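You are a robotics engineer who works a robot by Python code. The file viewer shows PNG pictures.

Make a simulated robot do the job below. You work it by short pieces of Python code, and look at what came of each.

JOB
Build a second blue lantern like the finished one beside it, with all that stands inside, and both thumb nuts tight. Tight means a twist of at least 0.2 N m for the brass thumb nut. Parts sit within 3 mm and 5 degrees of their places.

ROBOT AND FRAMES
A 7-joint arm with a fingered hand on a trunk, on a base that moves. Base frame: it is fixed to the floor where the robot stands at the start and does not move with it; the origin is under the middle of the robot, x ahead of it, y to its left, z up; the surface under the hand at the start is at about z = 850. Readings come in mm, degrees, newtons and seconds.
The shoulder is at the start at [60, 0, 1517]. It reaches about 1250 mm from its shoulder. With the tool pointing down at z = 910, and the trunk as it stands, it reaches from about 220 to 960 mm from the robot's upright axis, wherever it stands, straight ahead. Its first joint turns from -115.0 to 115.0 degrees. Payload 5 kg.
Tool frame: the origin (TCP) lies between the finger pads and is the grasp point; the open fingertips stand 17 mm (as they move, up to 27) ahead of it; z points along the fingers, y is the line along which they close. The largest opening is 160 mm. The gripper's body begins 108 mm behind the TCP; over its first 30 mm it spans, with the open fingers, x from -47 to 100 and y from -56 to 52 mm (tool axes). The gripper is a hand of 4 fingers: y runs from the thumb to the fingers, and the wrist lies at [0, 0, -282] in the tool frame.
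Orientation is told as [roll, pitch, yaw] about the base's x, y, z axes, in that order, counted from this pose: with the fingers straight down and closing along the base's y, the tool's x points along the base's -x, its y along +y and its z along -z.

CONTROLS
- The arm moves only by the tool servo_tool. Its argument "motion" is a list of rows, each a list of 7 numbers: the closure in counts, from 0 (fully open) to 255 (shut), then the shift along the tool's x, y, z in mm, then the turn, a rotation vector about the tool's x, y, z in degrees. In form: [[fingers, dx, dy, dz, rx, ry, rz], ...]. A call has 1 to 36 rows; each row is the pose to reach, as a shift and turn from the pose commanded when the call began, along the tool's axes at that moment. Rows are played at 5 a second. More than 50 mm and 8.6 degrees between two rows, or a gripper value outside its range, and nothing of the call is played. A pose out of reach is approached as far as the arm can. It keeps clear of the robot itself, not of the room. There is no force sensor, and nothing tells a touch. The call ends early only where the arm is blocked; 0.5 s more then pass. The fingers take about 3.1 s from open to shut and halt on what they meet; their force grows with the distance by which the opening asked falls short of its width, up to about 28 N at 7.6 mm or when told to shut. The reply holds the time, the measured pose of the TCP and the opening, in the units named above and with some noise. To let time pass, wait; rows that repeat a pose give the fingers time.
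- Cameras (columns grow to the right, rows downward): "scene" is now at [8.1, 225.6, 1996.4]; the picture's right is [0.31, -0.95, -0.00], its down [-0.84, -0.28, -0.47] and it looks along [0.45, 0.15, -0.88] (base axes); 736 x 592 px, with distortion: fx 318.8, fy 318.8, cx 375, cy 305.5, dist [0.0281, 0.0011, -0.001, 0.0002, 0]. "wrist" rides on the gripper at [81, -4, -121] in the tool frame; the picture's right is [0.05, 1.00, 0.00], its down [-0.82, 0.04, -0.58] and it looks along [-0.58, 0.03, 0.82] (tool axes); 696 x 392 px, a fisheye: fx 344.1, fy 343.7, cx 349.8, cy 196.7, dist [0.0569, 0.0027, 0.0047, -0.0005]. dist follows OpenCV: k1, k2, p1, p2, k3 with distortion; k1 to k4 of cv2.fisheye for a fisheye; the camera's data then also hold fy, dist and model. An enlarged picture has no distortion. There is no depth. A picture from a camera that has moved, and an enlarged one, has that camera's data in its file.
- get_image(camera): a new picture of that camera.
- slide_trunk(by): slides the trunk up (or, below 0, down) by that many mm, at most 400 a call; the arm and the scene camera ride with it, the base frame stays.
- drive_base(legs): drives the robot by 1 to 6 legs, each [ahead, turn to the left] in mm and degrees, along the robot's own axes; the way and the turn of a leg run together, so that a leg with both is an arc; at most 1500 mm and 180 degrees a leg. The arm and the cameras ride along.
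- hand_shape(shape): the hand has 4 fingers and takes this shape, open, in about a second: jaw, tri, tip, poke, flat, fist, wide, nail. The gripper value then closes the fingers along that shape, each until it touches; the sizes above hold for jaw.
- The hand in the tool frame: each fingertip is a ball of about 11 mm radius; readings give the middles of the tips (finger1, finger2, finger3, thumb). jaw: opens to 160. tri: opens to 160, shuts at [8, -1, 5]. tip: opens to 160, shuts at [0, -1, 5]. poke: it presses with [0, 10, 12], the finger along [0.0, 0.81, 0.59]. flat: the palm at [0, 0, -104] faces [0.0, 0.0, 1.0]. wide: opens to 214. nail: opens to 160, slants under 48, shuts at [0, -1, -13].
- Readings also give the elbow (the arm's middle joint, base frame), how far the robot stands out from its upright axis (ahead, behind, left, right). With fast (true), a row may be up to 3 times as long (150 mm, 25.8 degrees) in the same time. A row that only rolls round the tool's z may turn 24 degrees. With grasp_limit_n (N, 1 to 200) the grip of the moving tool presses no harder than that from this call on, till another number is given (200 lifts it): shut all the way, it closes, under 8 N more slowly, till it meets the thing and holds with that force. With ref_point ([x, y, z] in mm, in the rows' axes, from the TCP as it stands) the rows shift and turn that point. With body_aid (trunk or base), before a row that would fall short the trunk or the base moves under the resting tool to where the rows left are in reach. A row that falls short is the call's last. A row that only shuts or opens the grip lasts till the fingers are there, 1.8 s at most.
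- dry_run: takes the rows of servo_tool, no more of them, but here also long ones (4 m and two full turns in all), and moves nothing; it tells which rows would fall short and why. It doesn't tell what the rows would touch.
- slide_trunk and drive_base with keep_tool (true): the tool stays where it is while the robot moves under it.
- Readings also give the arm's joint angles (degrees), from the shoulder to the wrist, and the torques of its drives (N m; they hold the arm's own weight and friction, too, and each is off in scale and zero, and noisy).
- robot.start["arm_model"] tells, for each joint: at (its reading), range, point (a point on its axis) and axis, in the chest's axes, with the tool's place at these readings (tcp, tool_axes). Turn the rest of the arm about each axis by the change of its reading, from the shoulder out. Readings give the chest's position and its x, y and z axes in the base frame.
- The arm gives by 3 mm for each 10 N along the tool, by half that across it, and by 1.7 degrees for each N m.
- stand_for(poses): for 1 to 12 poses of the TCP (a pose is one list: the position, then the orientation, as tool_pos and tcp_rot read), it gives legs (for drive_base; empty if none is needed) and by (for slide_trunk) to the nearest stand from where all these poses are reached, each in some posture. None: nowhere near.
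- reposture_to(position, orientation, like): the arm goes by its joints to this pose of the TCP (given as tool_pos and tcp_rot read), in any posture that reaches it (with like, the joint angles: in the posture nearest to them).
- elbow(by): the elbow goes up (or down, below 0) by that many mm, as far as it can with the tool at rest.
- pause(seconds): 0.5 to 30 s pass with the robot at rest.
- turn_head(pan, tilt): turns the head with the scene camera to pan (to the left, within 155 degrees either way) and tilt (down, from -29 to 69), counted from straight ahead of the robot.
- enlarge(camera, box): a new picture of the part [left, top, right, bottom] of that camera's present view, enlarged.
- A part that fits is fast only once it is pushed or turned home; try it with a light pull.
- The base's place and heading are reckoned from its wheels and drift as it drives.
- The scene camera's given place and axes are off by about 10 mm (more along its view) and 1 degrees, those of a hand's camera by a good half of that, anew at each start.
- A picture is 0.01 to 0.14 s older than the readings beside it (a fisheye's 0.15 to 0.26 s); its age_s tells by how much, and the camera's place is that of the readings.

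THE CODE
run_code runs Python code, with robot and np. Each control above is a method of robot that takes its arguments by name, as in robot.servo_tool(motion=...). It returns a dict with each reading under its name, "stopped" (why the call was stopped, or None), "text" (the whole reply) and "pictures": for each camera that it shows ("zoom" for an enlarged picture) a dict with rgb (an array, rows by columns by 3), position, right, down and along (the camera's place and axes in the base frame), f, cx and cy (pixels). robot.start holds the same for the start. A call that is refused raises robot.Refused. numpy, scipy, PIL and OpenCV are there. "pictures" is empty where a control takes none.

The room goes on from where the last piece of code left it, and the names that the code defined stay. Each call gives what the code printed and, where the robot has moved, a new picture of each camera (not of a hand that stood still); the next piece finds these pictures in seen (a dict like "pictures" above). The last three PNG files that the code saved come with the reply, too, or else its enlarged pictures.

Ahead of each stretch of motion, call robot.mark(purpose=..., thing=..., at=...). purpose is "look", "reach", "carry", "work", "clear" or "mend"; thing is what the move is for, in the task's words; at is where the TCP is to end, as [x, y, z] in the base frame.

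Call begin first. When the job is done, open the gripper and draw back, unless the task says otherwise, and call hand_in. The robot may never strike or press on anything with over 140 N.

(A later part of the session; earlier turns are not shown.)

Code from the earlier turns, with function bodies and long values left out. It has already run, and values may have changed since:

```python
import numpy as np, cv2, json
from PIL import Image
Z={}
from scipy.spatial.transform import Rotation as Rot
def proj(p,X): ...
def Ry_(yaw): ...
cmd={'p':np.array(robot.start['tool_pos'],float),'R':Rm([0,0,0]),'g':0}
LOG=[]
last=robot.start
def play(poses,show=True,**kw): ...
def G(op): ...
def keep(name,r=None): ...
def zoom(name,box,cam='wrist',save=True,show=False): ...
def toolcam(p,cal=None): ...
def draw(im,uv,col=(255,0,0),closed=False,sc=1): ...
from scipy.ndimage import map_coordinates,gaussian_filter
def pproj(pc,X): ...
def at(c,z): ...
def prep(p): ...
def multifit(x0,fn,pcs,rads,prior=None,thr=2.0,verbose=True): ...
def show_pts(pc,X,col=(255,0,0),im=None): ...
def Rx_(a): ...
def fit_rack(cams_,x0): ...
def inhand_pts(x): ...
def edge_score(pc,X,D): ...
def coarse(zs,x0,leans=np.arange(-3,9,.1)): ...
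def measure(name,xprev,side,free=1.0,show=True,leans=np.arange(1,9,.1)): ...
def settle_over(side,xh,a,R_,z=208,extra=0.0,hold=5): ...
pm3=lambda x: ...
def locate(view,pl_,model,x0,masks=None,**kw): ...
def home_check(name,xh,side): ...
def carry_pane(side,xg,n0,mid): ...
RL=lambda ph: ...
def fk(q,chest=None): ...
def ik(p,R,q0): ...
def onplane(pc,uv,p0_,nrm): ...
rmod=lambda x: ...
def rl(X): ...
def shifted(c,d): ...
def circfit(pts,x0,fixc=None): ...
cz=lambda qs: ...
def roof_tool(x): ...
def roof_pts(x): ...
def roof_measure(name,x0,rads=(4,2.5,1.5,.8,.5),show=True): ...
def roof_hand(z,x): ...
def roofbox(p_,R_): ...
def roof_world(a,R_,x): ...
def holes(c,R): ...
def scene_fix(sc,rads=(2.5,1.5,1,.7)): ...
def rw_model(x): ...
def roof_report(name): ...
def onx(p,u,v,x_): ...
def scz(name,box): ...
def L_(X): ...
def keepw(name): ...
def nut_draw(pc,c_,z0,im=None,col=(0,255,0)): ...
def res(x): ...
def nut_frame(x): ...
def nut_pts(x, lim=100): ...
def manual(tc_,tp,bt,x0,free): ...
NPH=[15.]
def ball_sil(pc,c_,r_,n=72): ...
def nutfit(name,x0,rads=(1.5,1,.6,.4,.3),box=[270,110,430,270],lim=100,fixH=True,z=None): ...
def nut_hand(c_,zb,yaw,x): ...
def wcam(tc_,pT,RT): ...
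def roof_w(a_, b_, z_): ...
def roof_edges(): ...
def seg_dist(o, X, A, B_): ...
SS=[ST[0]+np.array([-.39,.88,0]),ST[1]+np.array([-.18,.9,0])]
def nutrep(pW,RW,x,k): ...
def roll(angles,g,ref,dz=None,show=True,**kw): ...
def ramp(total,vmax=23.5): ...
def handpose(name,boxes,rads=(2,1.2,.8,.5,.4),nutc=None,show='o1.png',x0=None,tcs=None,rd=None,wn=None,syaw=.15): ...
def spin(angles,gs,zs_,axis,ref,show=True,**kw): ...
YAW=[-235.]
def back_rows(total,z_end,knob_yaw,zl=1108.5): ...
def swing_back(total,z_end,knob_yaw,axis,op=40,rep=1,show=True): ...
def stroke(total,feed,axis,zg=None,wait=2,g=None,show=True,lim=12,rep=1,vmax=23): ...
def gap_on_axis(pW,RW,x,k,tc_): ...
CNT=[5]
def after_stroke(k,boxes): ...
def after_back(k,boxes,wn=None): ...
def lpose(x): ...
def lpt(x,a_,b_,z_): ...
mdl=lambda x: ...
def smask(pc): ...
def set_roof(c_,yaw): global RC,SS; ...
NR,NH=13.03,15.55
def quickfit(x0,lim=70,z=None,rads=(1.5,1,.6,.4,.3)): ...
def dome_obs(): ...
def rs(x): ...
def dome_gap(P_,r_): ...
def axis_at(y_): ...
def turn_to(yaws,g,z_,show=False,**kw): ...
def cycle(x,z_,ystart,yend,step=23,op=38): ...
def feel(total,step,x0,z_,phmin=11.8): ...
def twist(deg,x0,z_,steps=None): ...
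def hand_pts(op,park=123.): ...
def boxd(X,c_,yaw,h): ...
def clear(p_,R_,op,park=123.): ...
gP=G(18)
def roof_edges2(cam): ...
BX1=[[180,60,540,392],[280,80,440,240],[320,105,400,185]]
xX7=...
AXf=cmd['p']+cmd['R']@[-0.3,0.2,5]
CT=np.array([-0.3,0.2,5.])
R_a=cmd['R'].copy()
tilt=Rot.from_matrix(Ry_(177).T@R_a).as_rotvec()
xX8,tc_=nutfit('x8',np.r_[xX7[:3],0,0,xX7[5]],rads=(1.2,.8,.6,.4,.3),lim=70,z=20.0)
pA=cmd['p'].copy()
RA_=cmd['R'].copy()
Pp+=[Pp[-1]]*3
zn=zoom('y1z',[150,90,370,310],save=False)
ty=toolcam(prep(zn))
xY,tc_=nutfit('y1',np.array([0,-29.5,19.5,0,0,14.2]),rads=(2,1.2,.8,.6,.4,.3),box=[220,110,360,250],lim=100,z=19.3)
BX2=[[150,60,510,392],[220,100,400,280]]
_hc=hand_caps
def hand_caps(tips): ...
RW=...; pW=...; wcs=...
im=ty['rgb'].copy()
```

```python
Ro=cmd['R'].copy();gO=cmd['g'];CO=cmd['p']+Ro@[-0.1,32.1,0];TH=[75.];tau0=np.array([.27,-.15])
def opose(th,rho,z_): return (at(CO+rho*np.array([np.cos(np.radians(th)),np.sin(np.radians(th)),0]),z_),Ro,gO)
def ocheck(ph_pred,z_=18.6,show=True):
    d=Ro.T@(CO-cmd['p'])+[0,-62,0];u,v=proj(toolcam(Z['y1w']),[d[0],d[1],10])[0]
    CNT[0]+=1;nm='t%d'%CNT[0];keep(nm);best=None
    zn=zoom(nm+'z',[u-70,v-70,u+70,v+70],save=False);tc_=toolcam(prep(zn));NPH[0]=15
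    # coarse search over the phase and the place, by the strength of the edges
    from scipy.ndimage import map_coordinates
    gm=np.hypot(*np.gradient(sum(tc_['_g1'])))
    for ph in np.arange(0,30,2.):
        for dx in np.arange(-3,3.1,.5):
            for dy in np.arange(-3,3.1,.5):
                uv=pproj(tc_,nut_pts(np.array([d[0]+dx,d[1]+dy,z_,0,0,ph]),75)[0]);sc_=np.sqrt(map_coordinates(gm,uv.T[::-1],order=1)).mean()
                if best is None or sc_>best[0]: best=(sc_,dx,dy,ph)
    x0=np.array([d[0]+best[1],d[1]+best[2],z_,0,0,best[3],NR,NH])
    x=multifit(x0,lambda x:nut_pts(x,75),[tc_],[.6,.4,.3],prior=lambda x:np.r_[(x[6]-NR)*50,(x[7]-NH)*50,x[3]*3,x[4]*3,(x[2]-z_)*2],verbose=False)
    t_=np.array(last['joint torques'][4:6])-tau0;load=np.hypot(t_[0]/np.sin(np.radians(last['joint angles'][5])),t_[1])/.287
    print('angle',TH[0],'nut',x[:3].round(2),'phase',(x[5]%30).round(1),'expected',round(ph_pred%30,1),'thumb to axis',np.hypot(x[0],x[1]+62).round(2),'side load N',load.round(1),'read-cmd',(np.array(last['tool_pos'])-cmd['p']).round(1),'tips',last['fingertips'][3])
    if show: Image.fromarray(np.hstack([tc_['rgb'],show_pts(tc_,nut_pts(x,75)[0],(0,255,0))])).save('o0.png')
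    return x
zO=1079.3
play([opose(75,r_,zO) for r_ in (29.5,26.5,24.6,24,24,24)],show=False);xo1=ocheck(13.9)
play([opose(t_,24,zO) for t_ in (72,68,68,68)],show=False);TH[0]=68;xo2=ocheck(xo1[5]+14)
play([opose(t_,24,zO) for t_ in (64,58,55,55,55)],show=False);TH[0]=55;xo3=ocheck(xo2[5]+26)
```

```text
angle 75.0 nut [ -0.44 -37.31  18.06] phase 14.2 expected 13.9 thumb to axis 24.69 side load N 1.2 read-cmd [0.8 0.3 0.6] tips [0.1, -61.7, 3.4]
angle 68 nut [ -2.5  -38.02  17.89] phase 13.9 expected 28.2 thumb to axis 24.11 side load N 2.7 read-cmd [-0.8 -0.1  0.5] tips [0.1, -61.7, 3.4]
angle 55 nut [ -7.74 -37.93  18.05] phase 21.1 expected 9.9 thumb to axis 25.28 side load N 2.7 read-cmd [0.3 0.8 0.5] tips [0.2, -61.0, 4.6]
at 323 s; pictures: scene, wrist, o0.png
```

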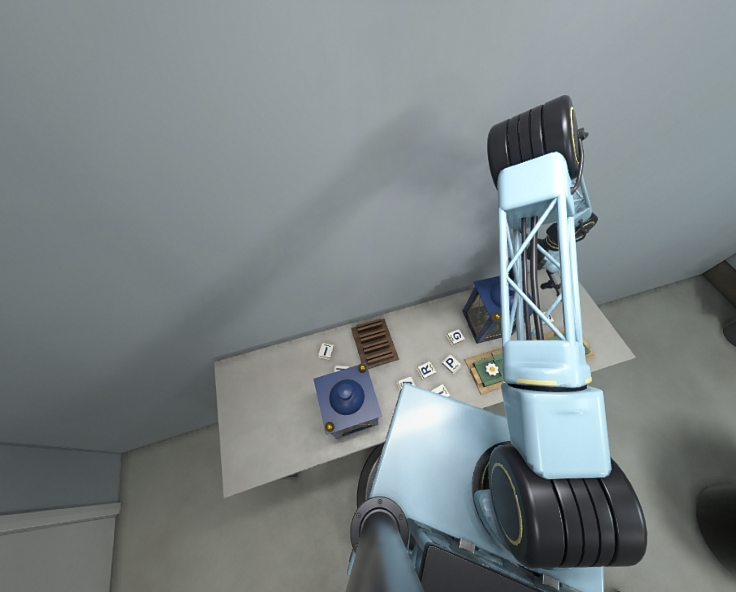

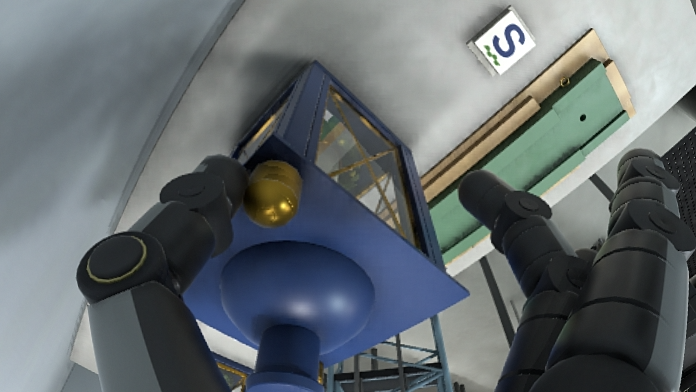

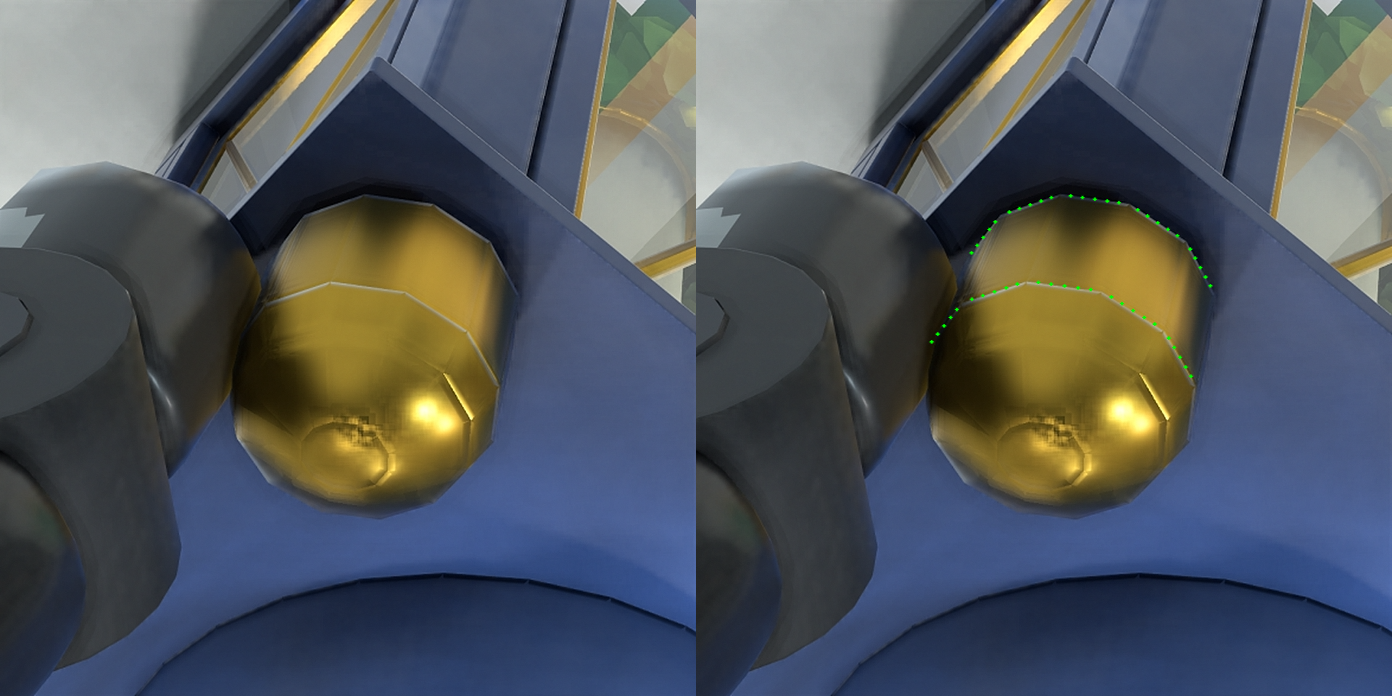

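```python
play([opose(t_,r_,zO) for t_,r_ in ((52,23.2),(48,22.7),(48,22.7),(48,22.7))],show=False);TH[0]=48;xo4=ocheck(xo3[5]+14)
play([opose(t_,22.7,zO) for t_ in (45,42,42,42)],show=False);TH[0]=42;xo5=ocheck(xo4[5]+12)
play([opose(t_,22.7,zO) for t_ in (38,33,33,33)],show=False);TH[0]=33;xo6=ocheck(xo5[5]+18)
```

```text
angle 48 nut [-11.16 -40.13  18.49] phase 18.6 expected 5.1 thumb to axis 24.55 side load N 4.8 read-cmd [-0.2  0.3 -0.6] tips [-0.2, -61.1, 2.9]
angle 42 nut [-13.26 -41.44  18.69] phase 24.5 expected 0.6 thumb to axis 24.46 side load N 5.7 read-cmd [1.2 0.4 1.3] tips [-0.4, -60.6, 4.5]
angle 33 nut [-16.13 -42.94  18.14] phase 26.9 expected 12.5 thumb to axis 24.97 side load N 7.2 read-cmd [1.9 0.8 0.5] tips [-0.4, -60.6, 4.5]
at 326 s; pictures: scene, wrist, o0.png
```

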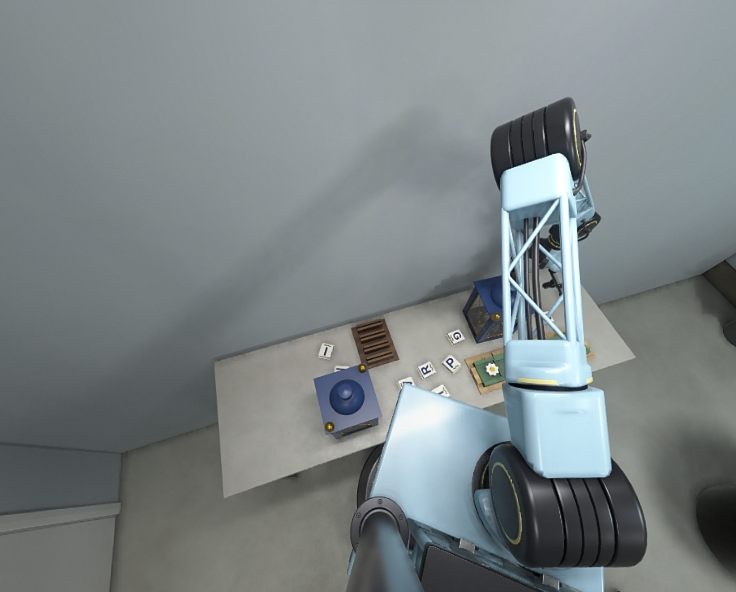

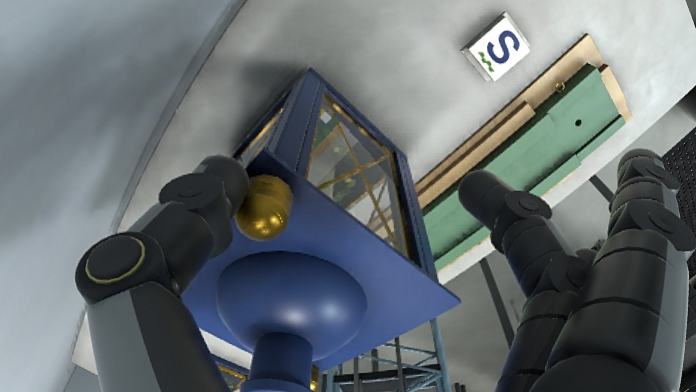

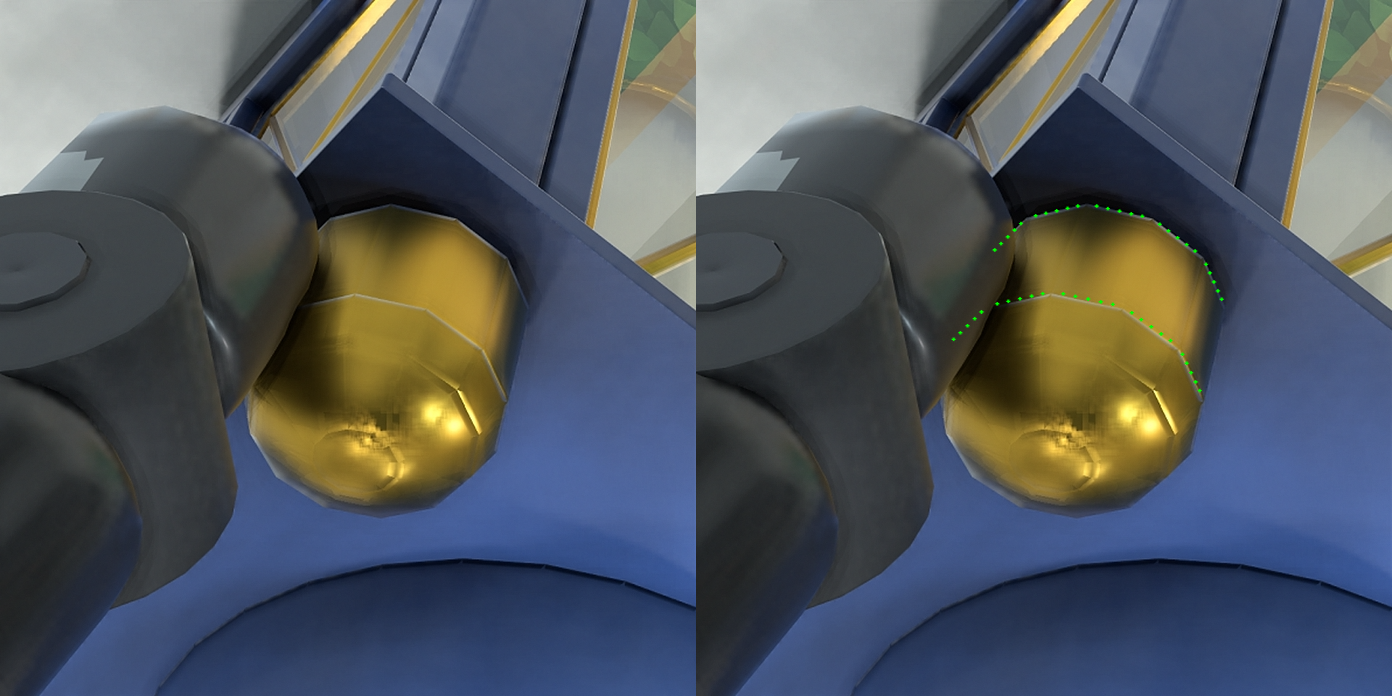

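```python
def side_force(r,pt_tool,base=(.27,-.15)):
    q=np.array(r['joint angles']);J=[]
    for i in (4,5):
        dq=np.zeros(7);dq[i]=.01;a0,R0_,_=fk(q);a1,R1_,_=fk(q+dq);J.append(((a1+R1_@pt_tool)-(a0+R0_@pt_tool))/np.radians(.01)/1000)
    J=np.array(J)[:,:2];return np.linalg.solve(J,np.array(r['joint torques'][4:6])-base)   # force of the hand on the nut
for r,x in zip(LOG[-6:],(xo1,xo2,xo3,xo4,xo5,xo6)):
    F=side_force(r,np.array([0,-62,4.]));n_=(Ro@[x[0],x[1]+62,0])[:2];n_/=np.linalg.norm(n_);t_=np.array([-n_[1],n_[0]])
    print(r['time'],r['joint torques'],'push',(F@n_).round(1),'drag (clockwise)',(F@t_).round(1),'phase',(x[5]%30).round(1),'orbit',np.degrees(np.arctan2(-x[0],x[1]+62)).round(1))
ims=[Z['t%dz'%k]['rgb'][150:550,180:580] for k in range(CNT[0]-5,CNT[0]+1)]
Image.fromarray(np.vstack([np.hstack(ims[:3]),np.hstack(ims[3:])])).save('o0.png')
```

```text
321.2 [0.38, -39.2, -12.06, -6.73, 0.05, -0.2, 0.0] push 1.0 drag (clockwise) -0.4 phase 14.2 orbit 1.0
322.1 [2.16, -39.22, -12.41, -6.79, 0.04, -0.86, 0.08] push 2.5 drag (clockwise) 1.5 phase 13.9 orbit 6.0
323.2 [2.01, -38.98, -12.84, -6.03, -0.02, -0.81, 0.12] push 2.3 drag (clockwise) 1.8 phase 21.1 orbit 17.8
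324.5 [2.42, -38.94, -13.43, -5.37, -0.57, -0.77, 0.06] push 4.4 drag (clockwise) 1.8 phase 18.6 orbit 27.0
325.4 [3.15, -38.51, -14.15, -4.93, -0.75, -0.78, 0.09] push 5.0 drag (clockwise) 2.3 phase 24.5 orbit 32.8
326.4 [2.93, -37.83, -14.47, -4.42, -1.09, -0.66, 0.0] push 6.2 drag (clockwise) 2.7 phase 26.9 orbit 40.2
at 326 s; pictures: o0.png
```

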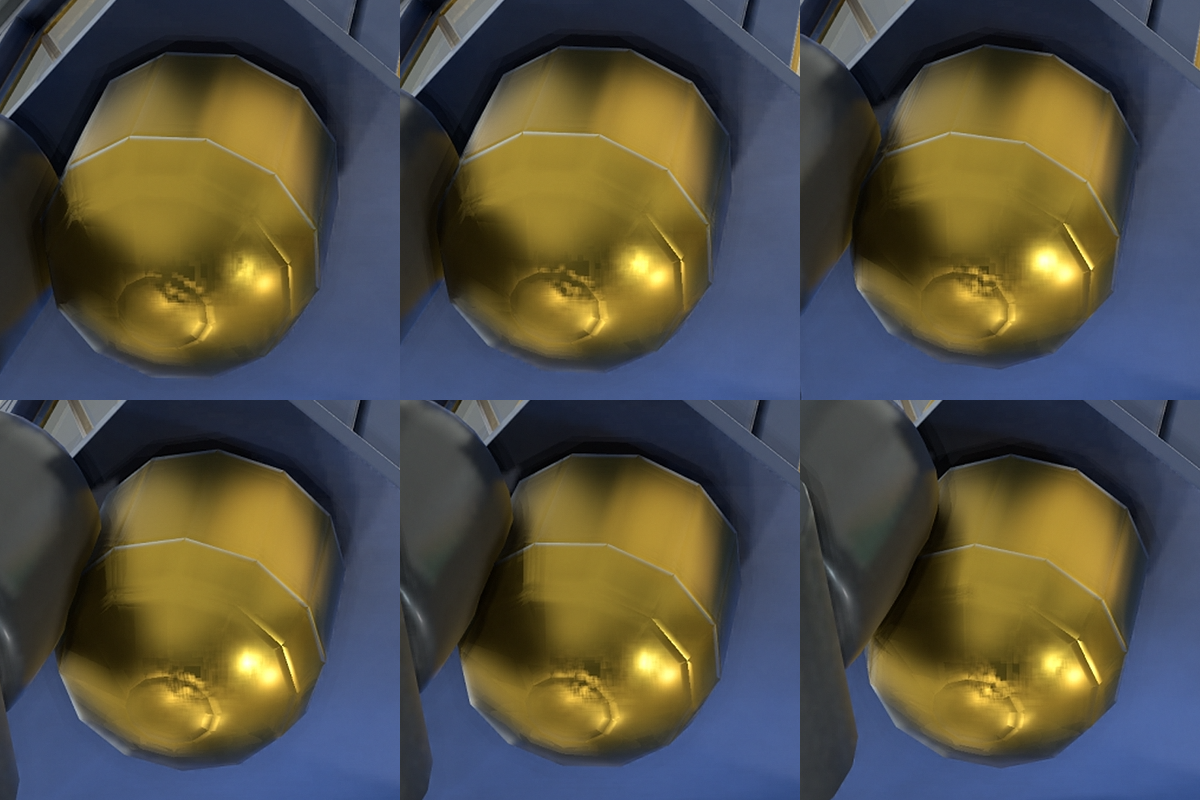

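```python
RHO=[22.7];ORB=[]
def push_now():
    F=side_force(last,np.array([0,-62,4.]));n_=-np.array([np.cos(np.radians(TH[0])),np.sin(np.radians(TH[0]))]);return F@n_,F@np.array([-n_[1],n_[0]])
def arc(deg,rho1,z1=None,step=9.):
    n=int(np.ceil(deg/step));z0=cmd['p'][2];z1=z0 if z1 is None else z1;r0=RHO[0];t0=TH[0]
    play([opose(t0-deg*(i+1)/n,r0+(rho1-r0)*min(1,(i+1)/min(n,3)),z0+(z1-z0)*(i+1)/n) for i in range(n)],show=False);TH[0]=t0-deg;RHO[0]=rho1
    p_,d_=push_now();ORB.append((TH[0],rho1,p_,d_));print('angle',round(TH[0]),'rho',round(rho1,2),'push',p_.round(1),'drag',d_.round(1),'read-cmd',(np.array(last['tool_pos'])-cmd['p']).round(1),'t',last['time']);return p_,d_
p_=6.2
for deg in (30,36,36,36,36,36,36,36,36):
    p_,d_=arc(deg,float(np.clip(RHO[0]+np.clip((p_-5.2)/2.6,-.9,1.5),20.5,26)))
    if p_>9 or d_>5.5: print('load high');break
keepw('y2')
```

```text
angle 3 rho 23.08 push 5.8 drag 1.9 read-cmd [1.1 0.2 1.7] t 327.7
angle -33 rho 23.3 push 3.4 drag 0.5 read-cmd [ 3.  -0.2  0.5] t 329.0
angle -69 rho 22.6 push 3.8 drag 2.9 read-cmd [ 1.3 -2.9 -0.1] t 330.1
angle -105 rho 22.08 push 3.0 drag 2.3 read-cmd [-0.9 -2.2  0.8] t 331.4
angle -141 rho 21.24 push 5.4 drag 3.2 read-cmd [-0.3 -2.3  0.5] t 332.7
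angle -177 rho 21.3 push 3.0 drag 1.8 read-cmd [-1.7 -1.3  0.4] t 334.0
angle -213 rho 20.5 push 2.7 drag 2.5 read-cmd [-2.4 -1.1  0.7] t 335.2
angle -249 rho 20.5 push 2.8 drag 2.0 read-cmd [-1.4 -1.  -0.5] t 336.4
angle -285 rho 20.5 push 6.0 drag 2.3 read-cmd [-1.2  2.8 -0.2] t 337.7
at 338 s; pictures: scene, wrist
```

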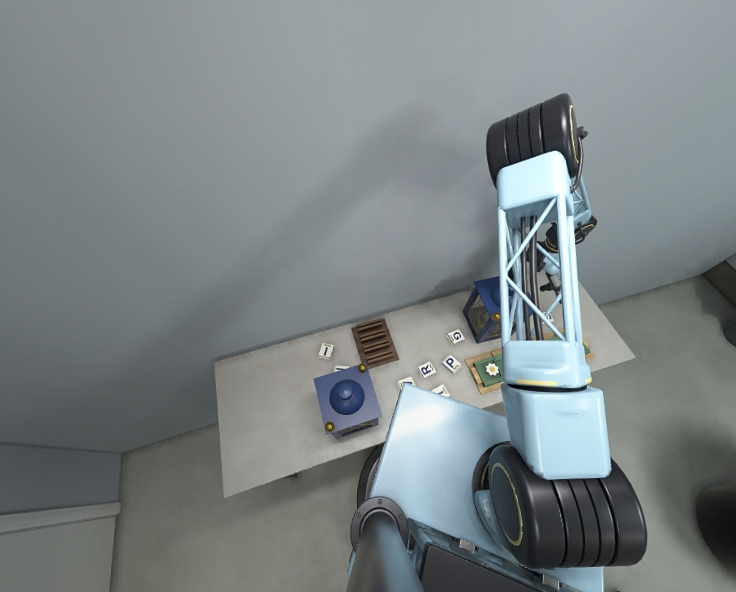

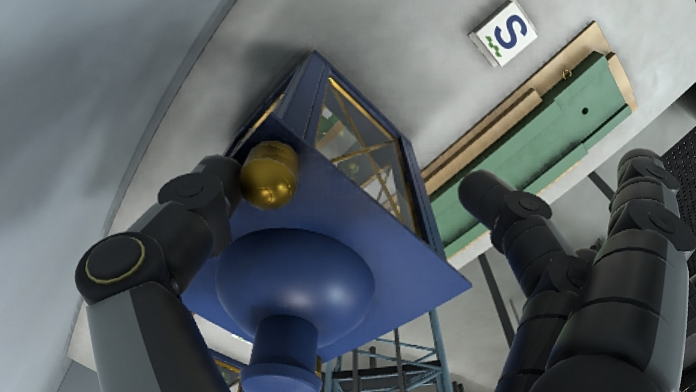

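```python
def gapcheck(nm,zc=19.5):
    d=Ro.T@(CO-cmd['p'])+[0,-62,0];u,v=proj(toolcam(Z['y1w']),[d[0],d[1],10])[0]
    zn=zoom(nm+'z',[u-70,v-70,u+70,v+70],save=False);tc_=toolcam(prep(zn));NPH[0]=15;res_=[]
    pW,RW,wcs=handpose(nm,BX2,rads=(1.5,1,.8,.6,.5,.4,.3),nutc=[[d[0],d[1],zc]],x0=np.array([1.3,-.7,-1.,-.05,.05,.3]),syaw=.3,wn=[SS[0]])
    from scipy.ndimage import map_coordinates
    gm=np.hypot(*np.gradient(sum(tc_['_g1'])));rd_=tc_['_g1'][2]-gaussian_filter(tc_['_g1'][2],3)
    for gp in np.arange(-1,5.1,.2):
        c_=(at(SS[1],1057.3+gp)-pW)@RW
        for ph in np.arange(0,30,1.5):
            for dy in(-.4,0,.4):
                uv=pproj(tc_,nut_pts(np.r_[c_+[0,dy,0],0,0,ph],60)[0]);res_.append((map_coordinates(rd_,uv.T[::-1],order=1).mean(),gp,ph,dy))
    b=max(res_);c_=(at(SS[1],1057.3+b[1])-pW)@RW;x0=np.r_[c_+[0,b[3],0],0,0,b[2],NR,NH]
    x=multifit(x0,lambda x:nut_pts(x,75),[tc_],[.4,.3],prior=lambda x:np.r_[(x[6]-NR)*50,(x[7]-NH)*50,x[3]*3,x[4]*3,(x[2]-c_[2])*2],verbose=False)
    print('search',np.round(b,2),'fit',x[:6].round(2));gap_on_axis(pW,RW,x,1,tc_)
    Image.fromarray(np.hstack([tc_['rgb'],show_pts(tc_,nut_pts(x,75)[0],(0,255,0))])).save('o0.png');return x
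xg1=gapcheck('y2')
```

```text
n 643 med mm 0.04
hand against the roof: shift [ 1.97 -0.55 -0.61 -0.16 -0.11  0.3 ] TCP [ 750.77  -66.35 1078.49] [ -0.08  -0.15 165.7 ]
search [19.93  4.2   7.5   0.4 ] fit [  2.87 -38.21  16.91  -0.16   0.46   7.51]
scale 1.0063 gap by axis 3.47 side miss [-0.13 -0.19] gap by size 4.33
at 338 s; pictures: o1.png, o0.png
```

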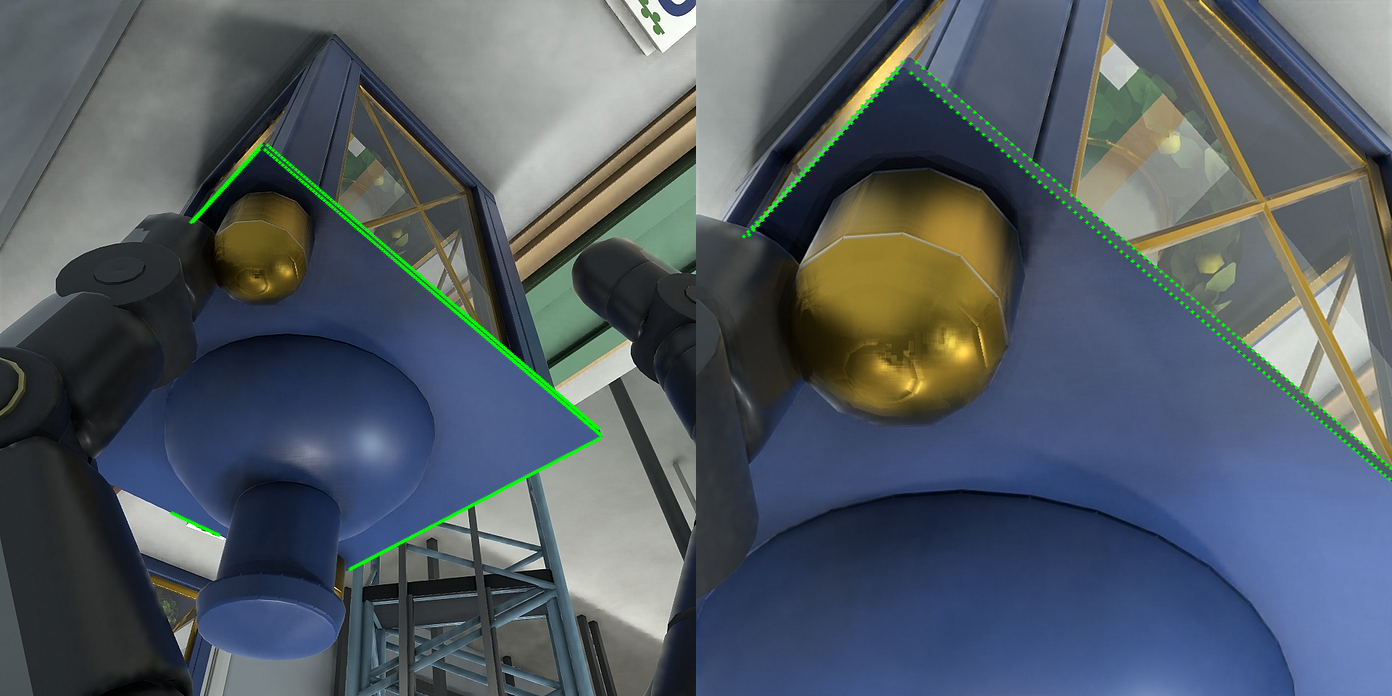

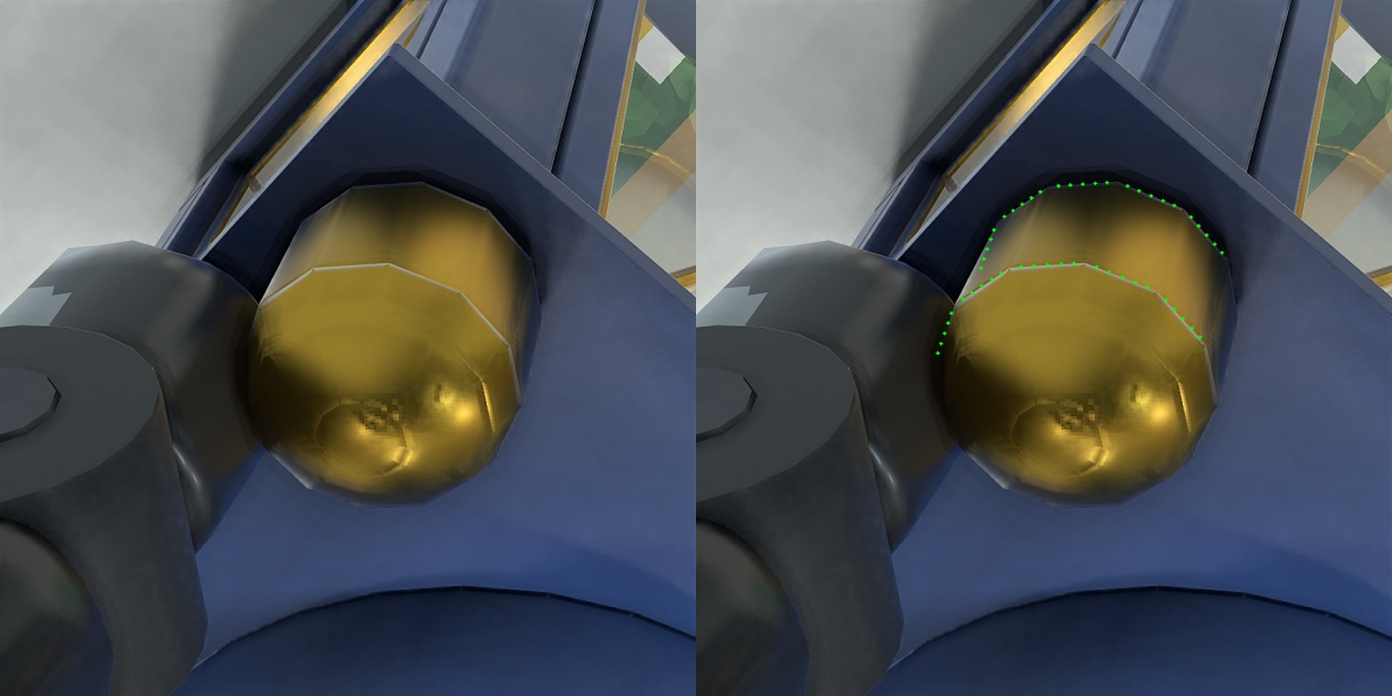

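```python
def rho_of(th,push=6.): return 24.5+1.9*np.cos(np.radians(th+15))-push/1.6
def arc2(deg,push=6.,z1=None,step=9.,rep=0):
    n=int(np.ceil(deg/step));z0=cmd['p'][2];z1=z0 if z1 is None else z1;t0=TH[0];d0=RHO[0]-rho_of(t0,push)
    ths=[t0-deg*(i+1)/n for i in range(n)];Pp=[opose(t_,rho_of(t_,push)+d0*max(0,1-(i+1)/2),z0+(z1-z0)*(i+1)/n) for i,t_ in enumerate(ths)]
    play(Pp+[Pp[-1]]*rep,show=False);TH[0]=t0-deg;RHO[0]=rho_of(TH[0],push)
    p_,d_=push_now();ORB.append((TH[0],RHO[0],p_,d_));print('angle',round(TH[0]),'rho',round(RHO[0],2),'push',p_.round(1),'drag',d_.round(1),'read-cmd',(np.array(last['tool_pos'])-cmd['p']).round(1),'t',last['time']);return p_,d_
for i in range(4):
    p_,d_=arc2(90,6.,z1=1079.3-.15*(i+1),rep=2 if i==3 else 0)
    if np.hypot(p_,d_)>9: print('load high');break
keepw('y3');xg2=gapcheck('y3')
```

```text
angle -375 rho 22.65 push 4.8 drag 1.6 read-cmd [ 0.9 -0.1 -0.2] t 340.2
angle -465 rho 20.75 push 4.0 drag 2.8 read-cmd [-0.5 -2.7  1. ] t 342.6
angle -555 rho 18.85 push 4.5 drag 1.8 read-cmd [-3.2 -0.4 -0.4] t 345.1
angle -645 rho 20.75 push 4.5 drag 2.7 read-cmd [0.  1.8 0.6] t 348.0
n 641 med mm 0.04
hand against the roof: shift [ 0.96  0.1  -1.5   0.04 -0.05  0.15] TCP [ 751.06  -66.4  1077.8 ] [ -0.05  -0.16 165.65]
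search [17.05  2.6   6.    0.4 ] fit [  2.44 -38.21  17.83  -0.14   0.44   6.82]
scale 1.0051 gap by axis 2.01 side miss [-0.15 -0.21] gap by size 2.7
at 348 s; pictures: scene, wrist, o1.png, o0.png
```

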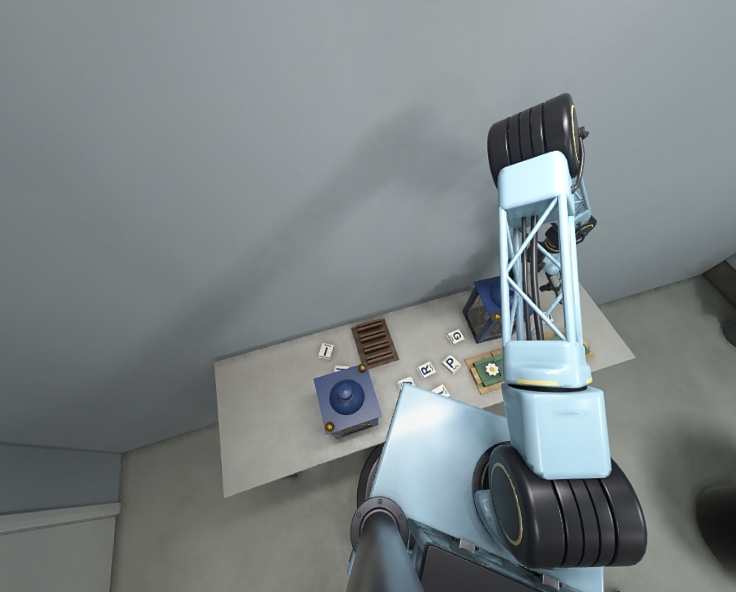

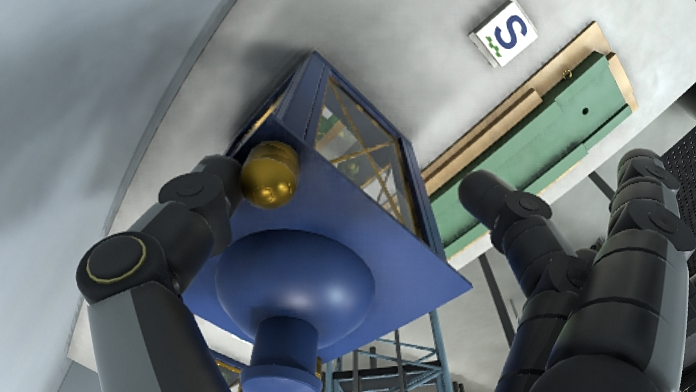

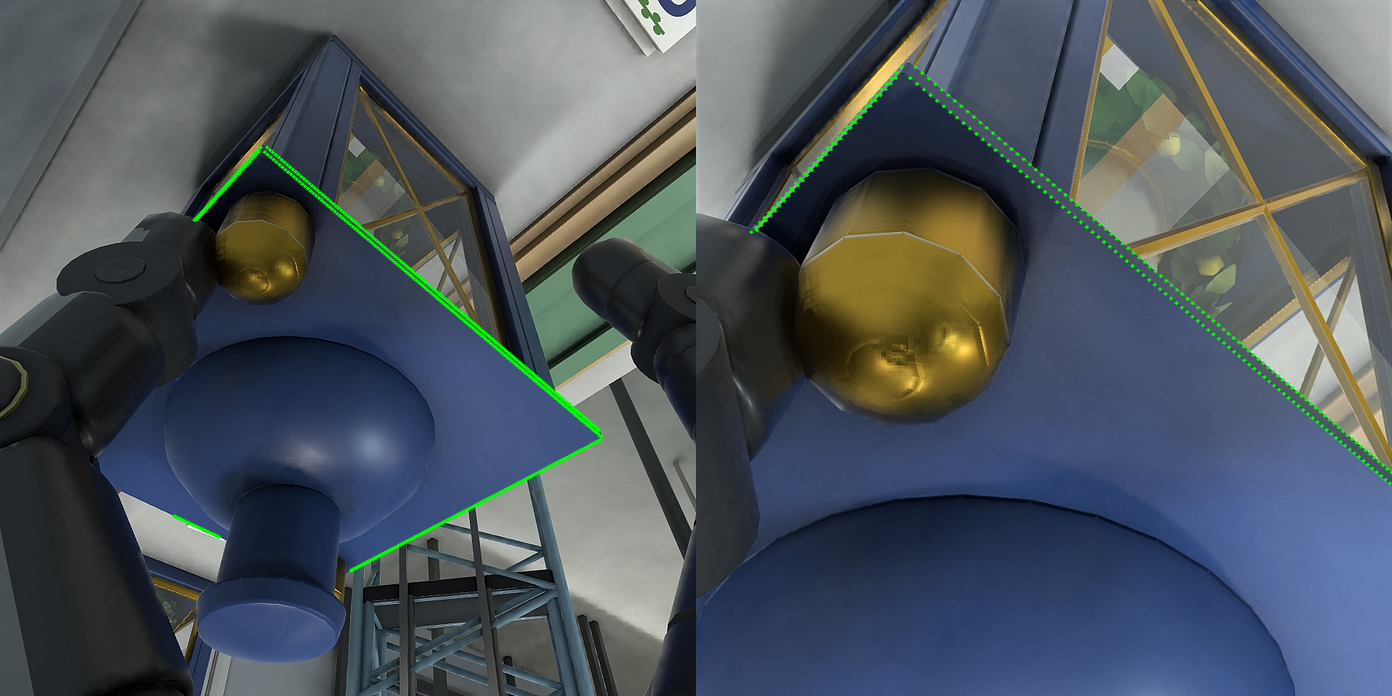

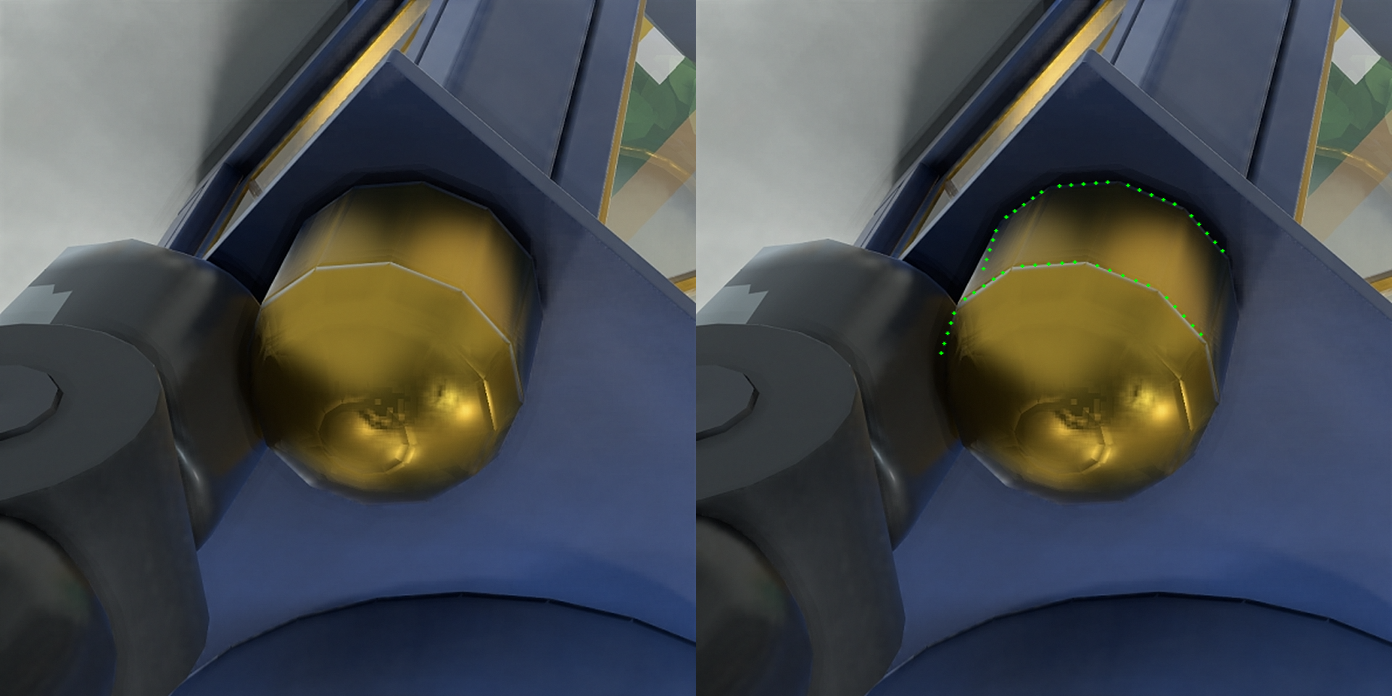

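```python
for i in range(3):
    p_,d_=arc2(120,6.7,z1=1078.7-.15*(i+1),rep=2 if i==2 else 0)
    if np.hypot(p_,d_)>8.5: print('load high');break
keepw('y4');xg3=gapcheck('y4')
```

```text
angle -765 rho 21.96 push 4.4 drag 1.1 read-cmd [ 1.7 -0.9 -0.2] t 351.3
angle -885 rho 18.67 push 9.2 drag 1.8 read-cmd [-4.  -2.4  0.6] t 354.5
load high
n 636 med mm 0.03
hand against the roof: shift [ 1.28 -1.04 -1.51 -0.02 -0.03  0.31] TCP [ 723.98  -96.64 1077.49] [ -0.19  -0.06 165.91]
search [ 5.12  2.    7.5  -0.4 ] fit [ 21.18 -74.94  18.52   0.17  -0.09   7.67]
scale 0.9964 gap by axis 2.4 side miss [0.29 0.16] gap by size 1.9
at 355 s; pictures: scene, wrist, o1.png, o0.png
```

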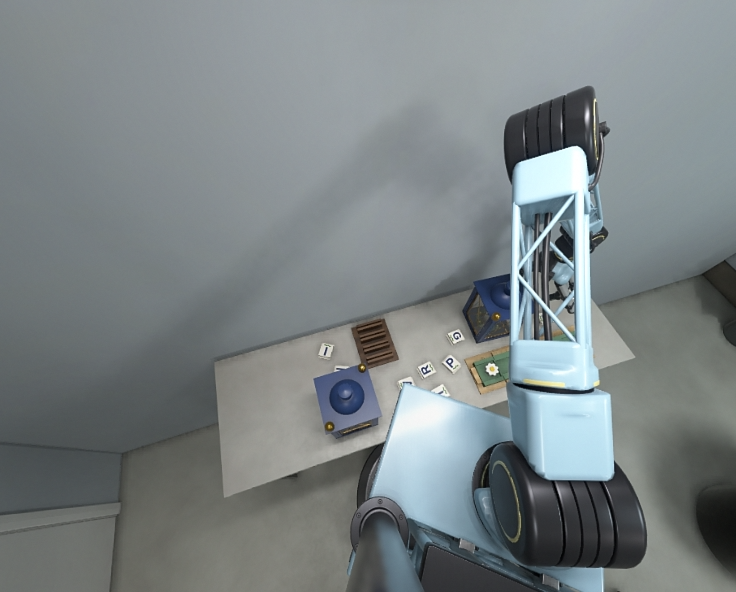

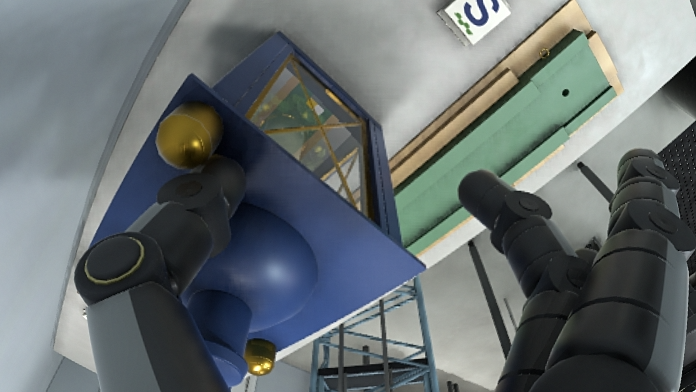

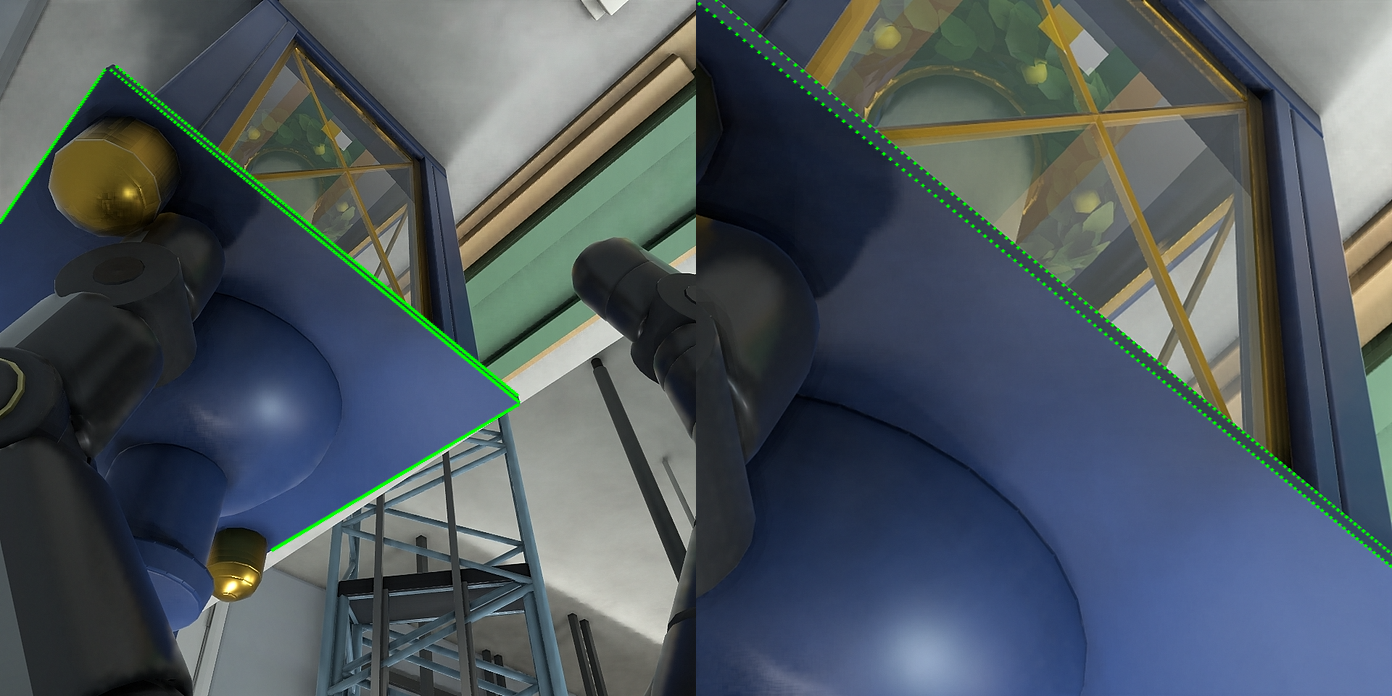

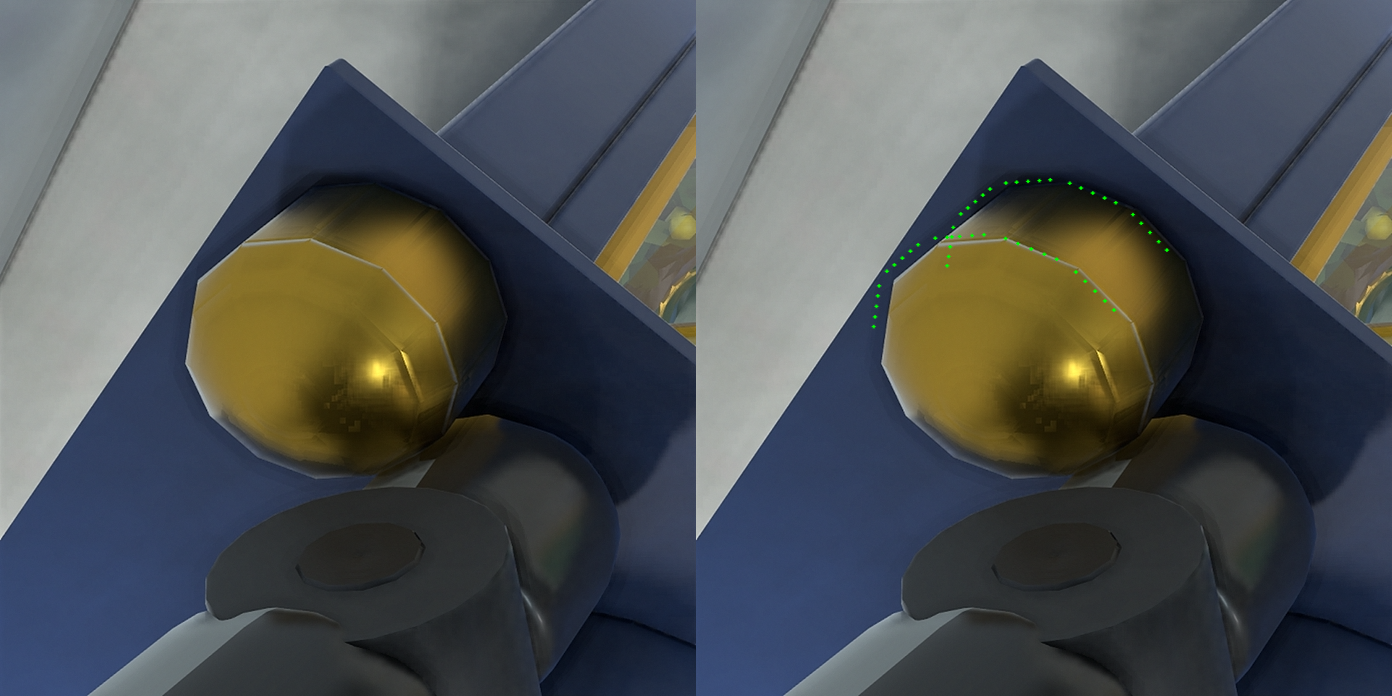

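```python
def rho_of(th,push=6.):
    k=np.interp(th%360,[0,45,75,120,165,195,225,255,300,345,360],[2.0,1.6,1.3,1.5,1.8,2.0,1.8,1.4,1.4,1.9,2.0])
    r0=np.interp(th%360,[0,45,75,120,165,195,225,255,300,345,360],[25.9,25.5,24.5,22.6,22.2,22.9,23.8,24.0,25.0,25.6,25.9])
    return r0-push/k
print([(t_,round(rho_of(t_,5.3),1)) for t_ in range(0,360,30)])
p_,d_=arc2(120,5.3,z1=1078.3,rep=2)
keepw('y5');xg4=gapcheck('y5')
```

```text
[(0, np.float64(23.2)), (30, np.float64(22.6)), (60, np.float64(21.3)), (90, np.float64(20.0)), (120, np.float64(19.1)), (150, np.float64(19.2)), (180, np.float64(19.8)), (210, np.float64(20.6)), (240, np.float64(20.6)), (270, np.float64(20.5)), (300, np.float64(21.2)), (330, np.float64(22.3))]
angle -1005 rho 20.42 push 5.6 drag 3.7 read-cmd [-1.4  1.5 -0.2] t 358.6
n 658 med mm 0.04
hand against the roof: shift [ 1.28  0.14 -0.76 -0.06  0.01  0.23] TCP [ 749.88  -67.06 1077.34] [ -0.04  -0.19 165.73]
search [17.42  1.4  12.    0.4 ] fit [  3.13 -39.37  18.84   0.2   -0.18  11.63]
scale 1.0003 gap by axis 1.18 side miss [-0.1  -0.14] gap by size 1.22
at 359 s; pictures: scene, wrist, o1.png, o0.png
```

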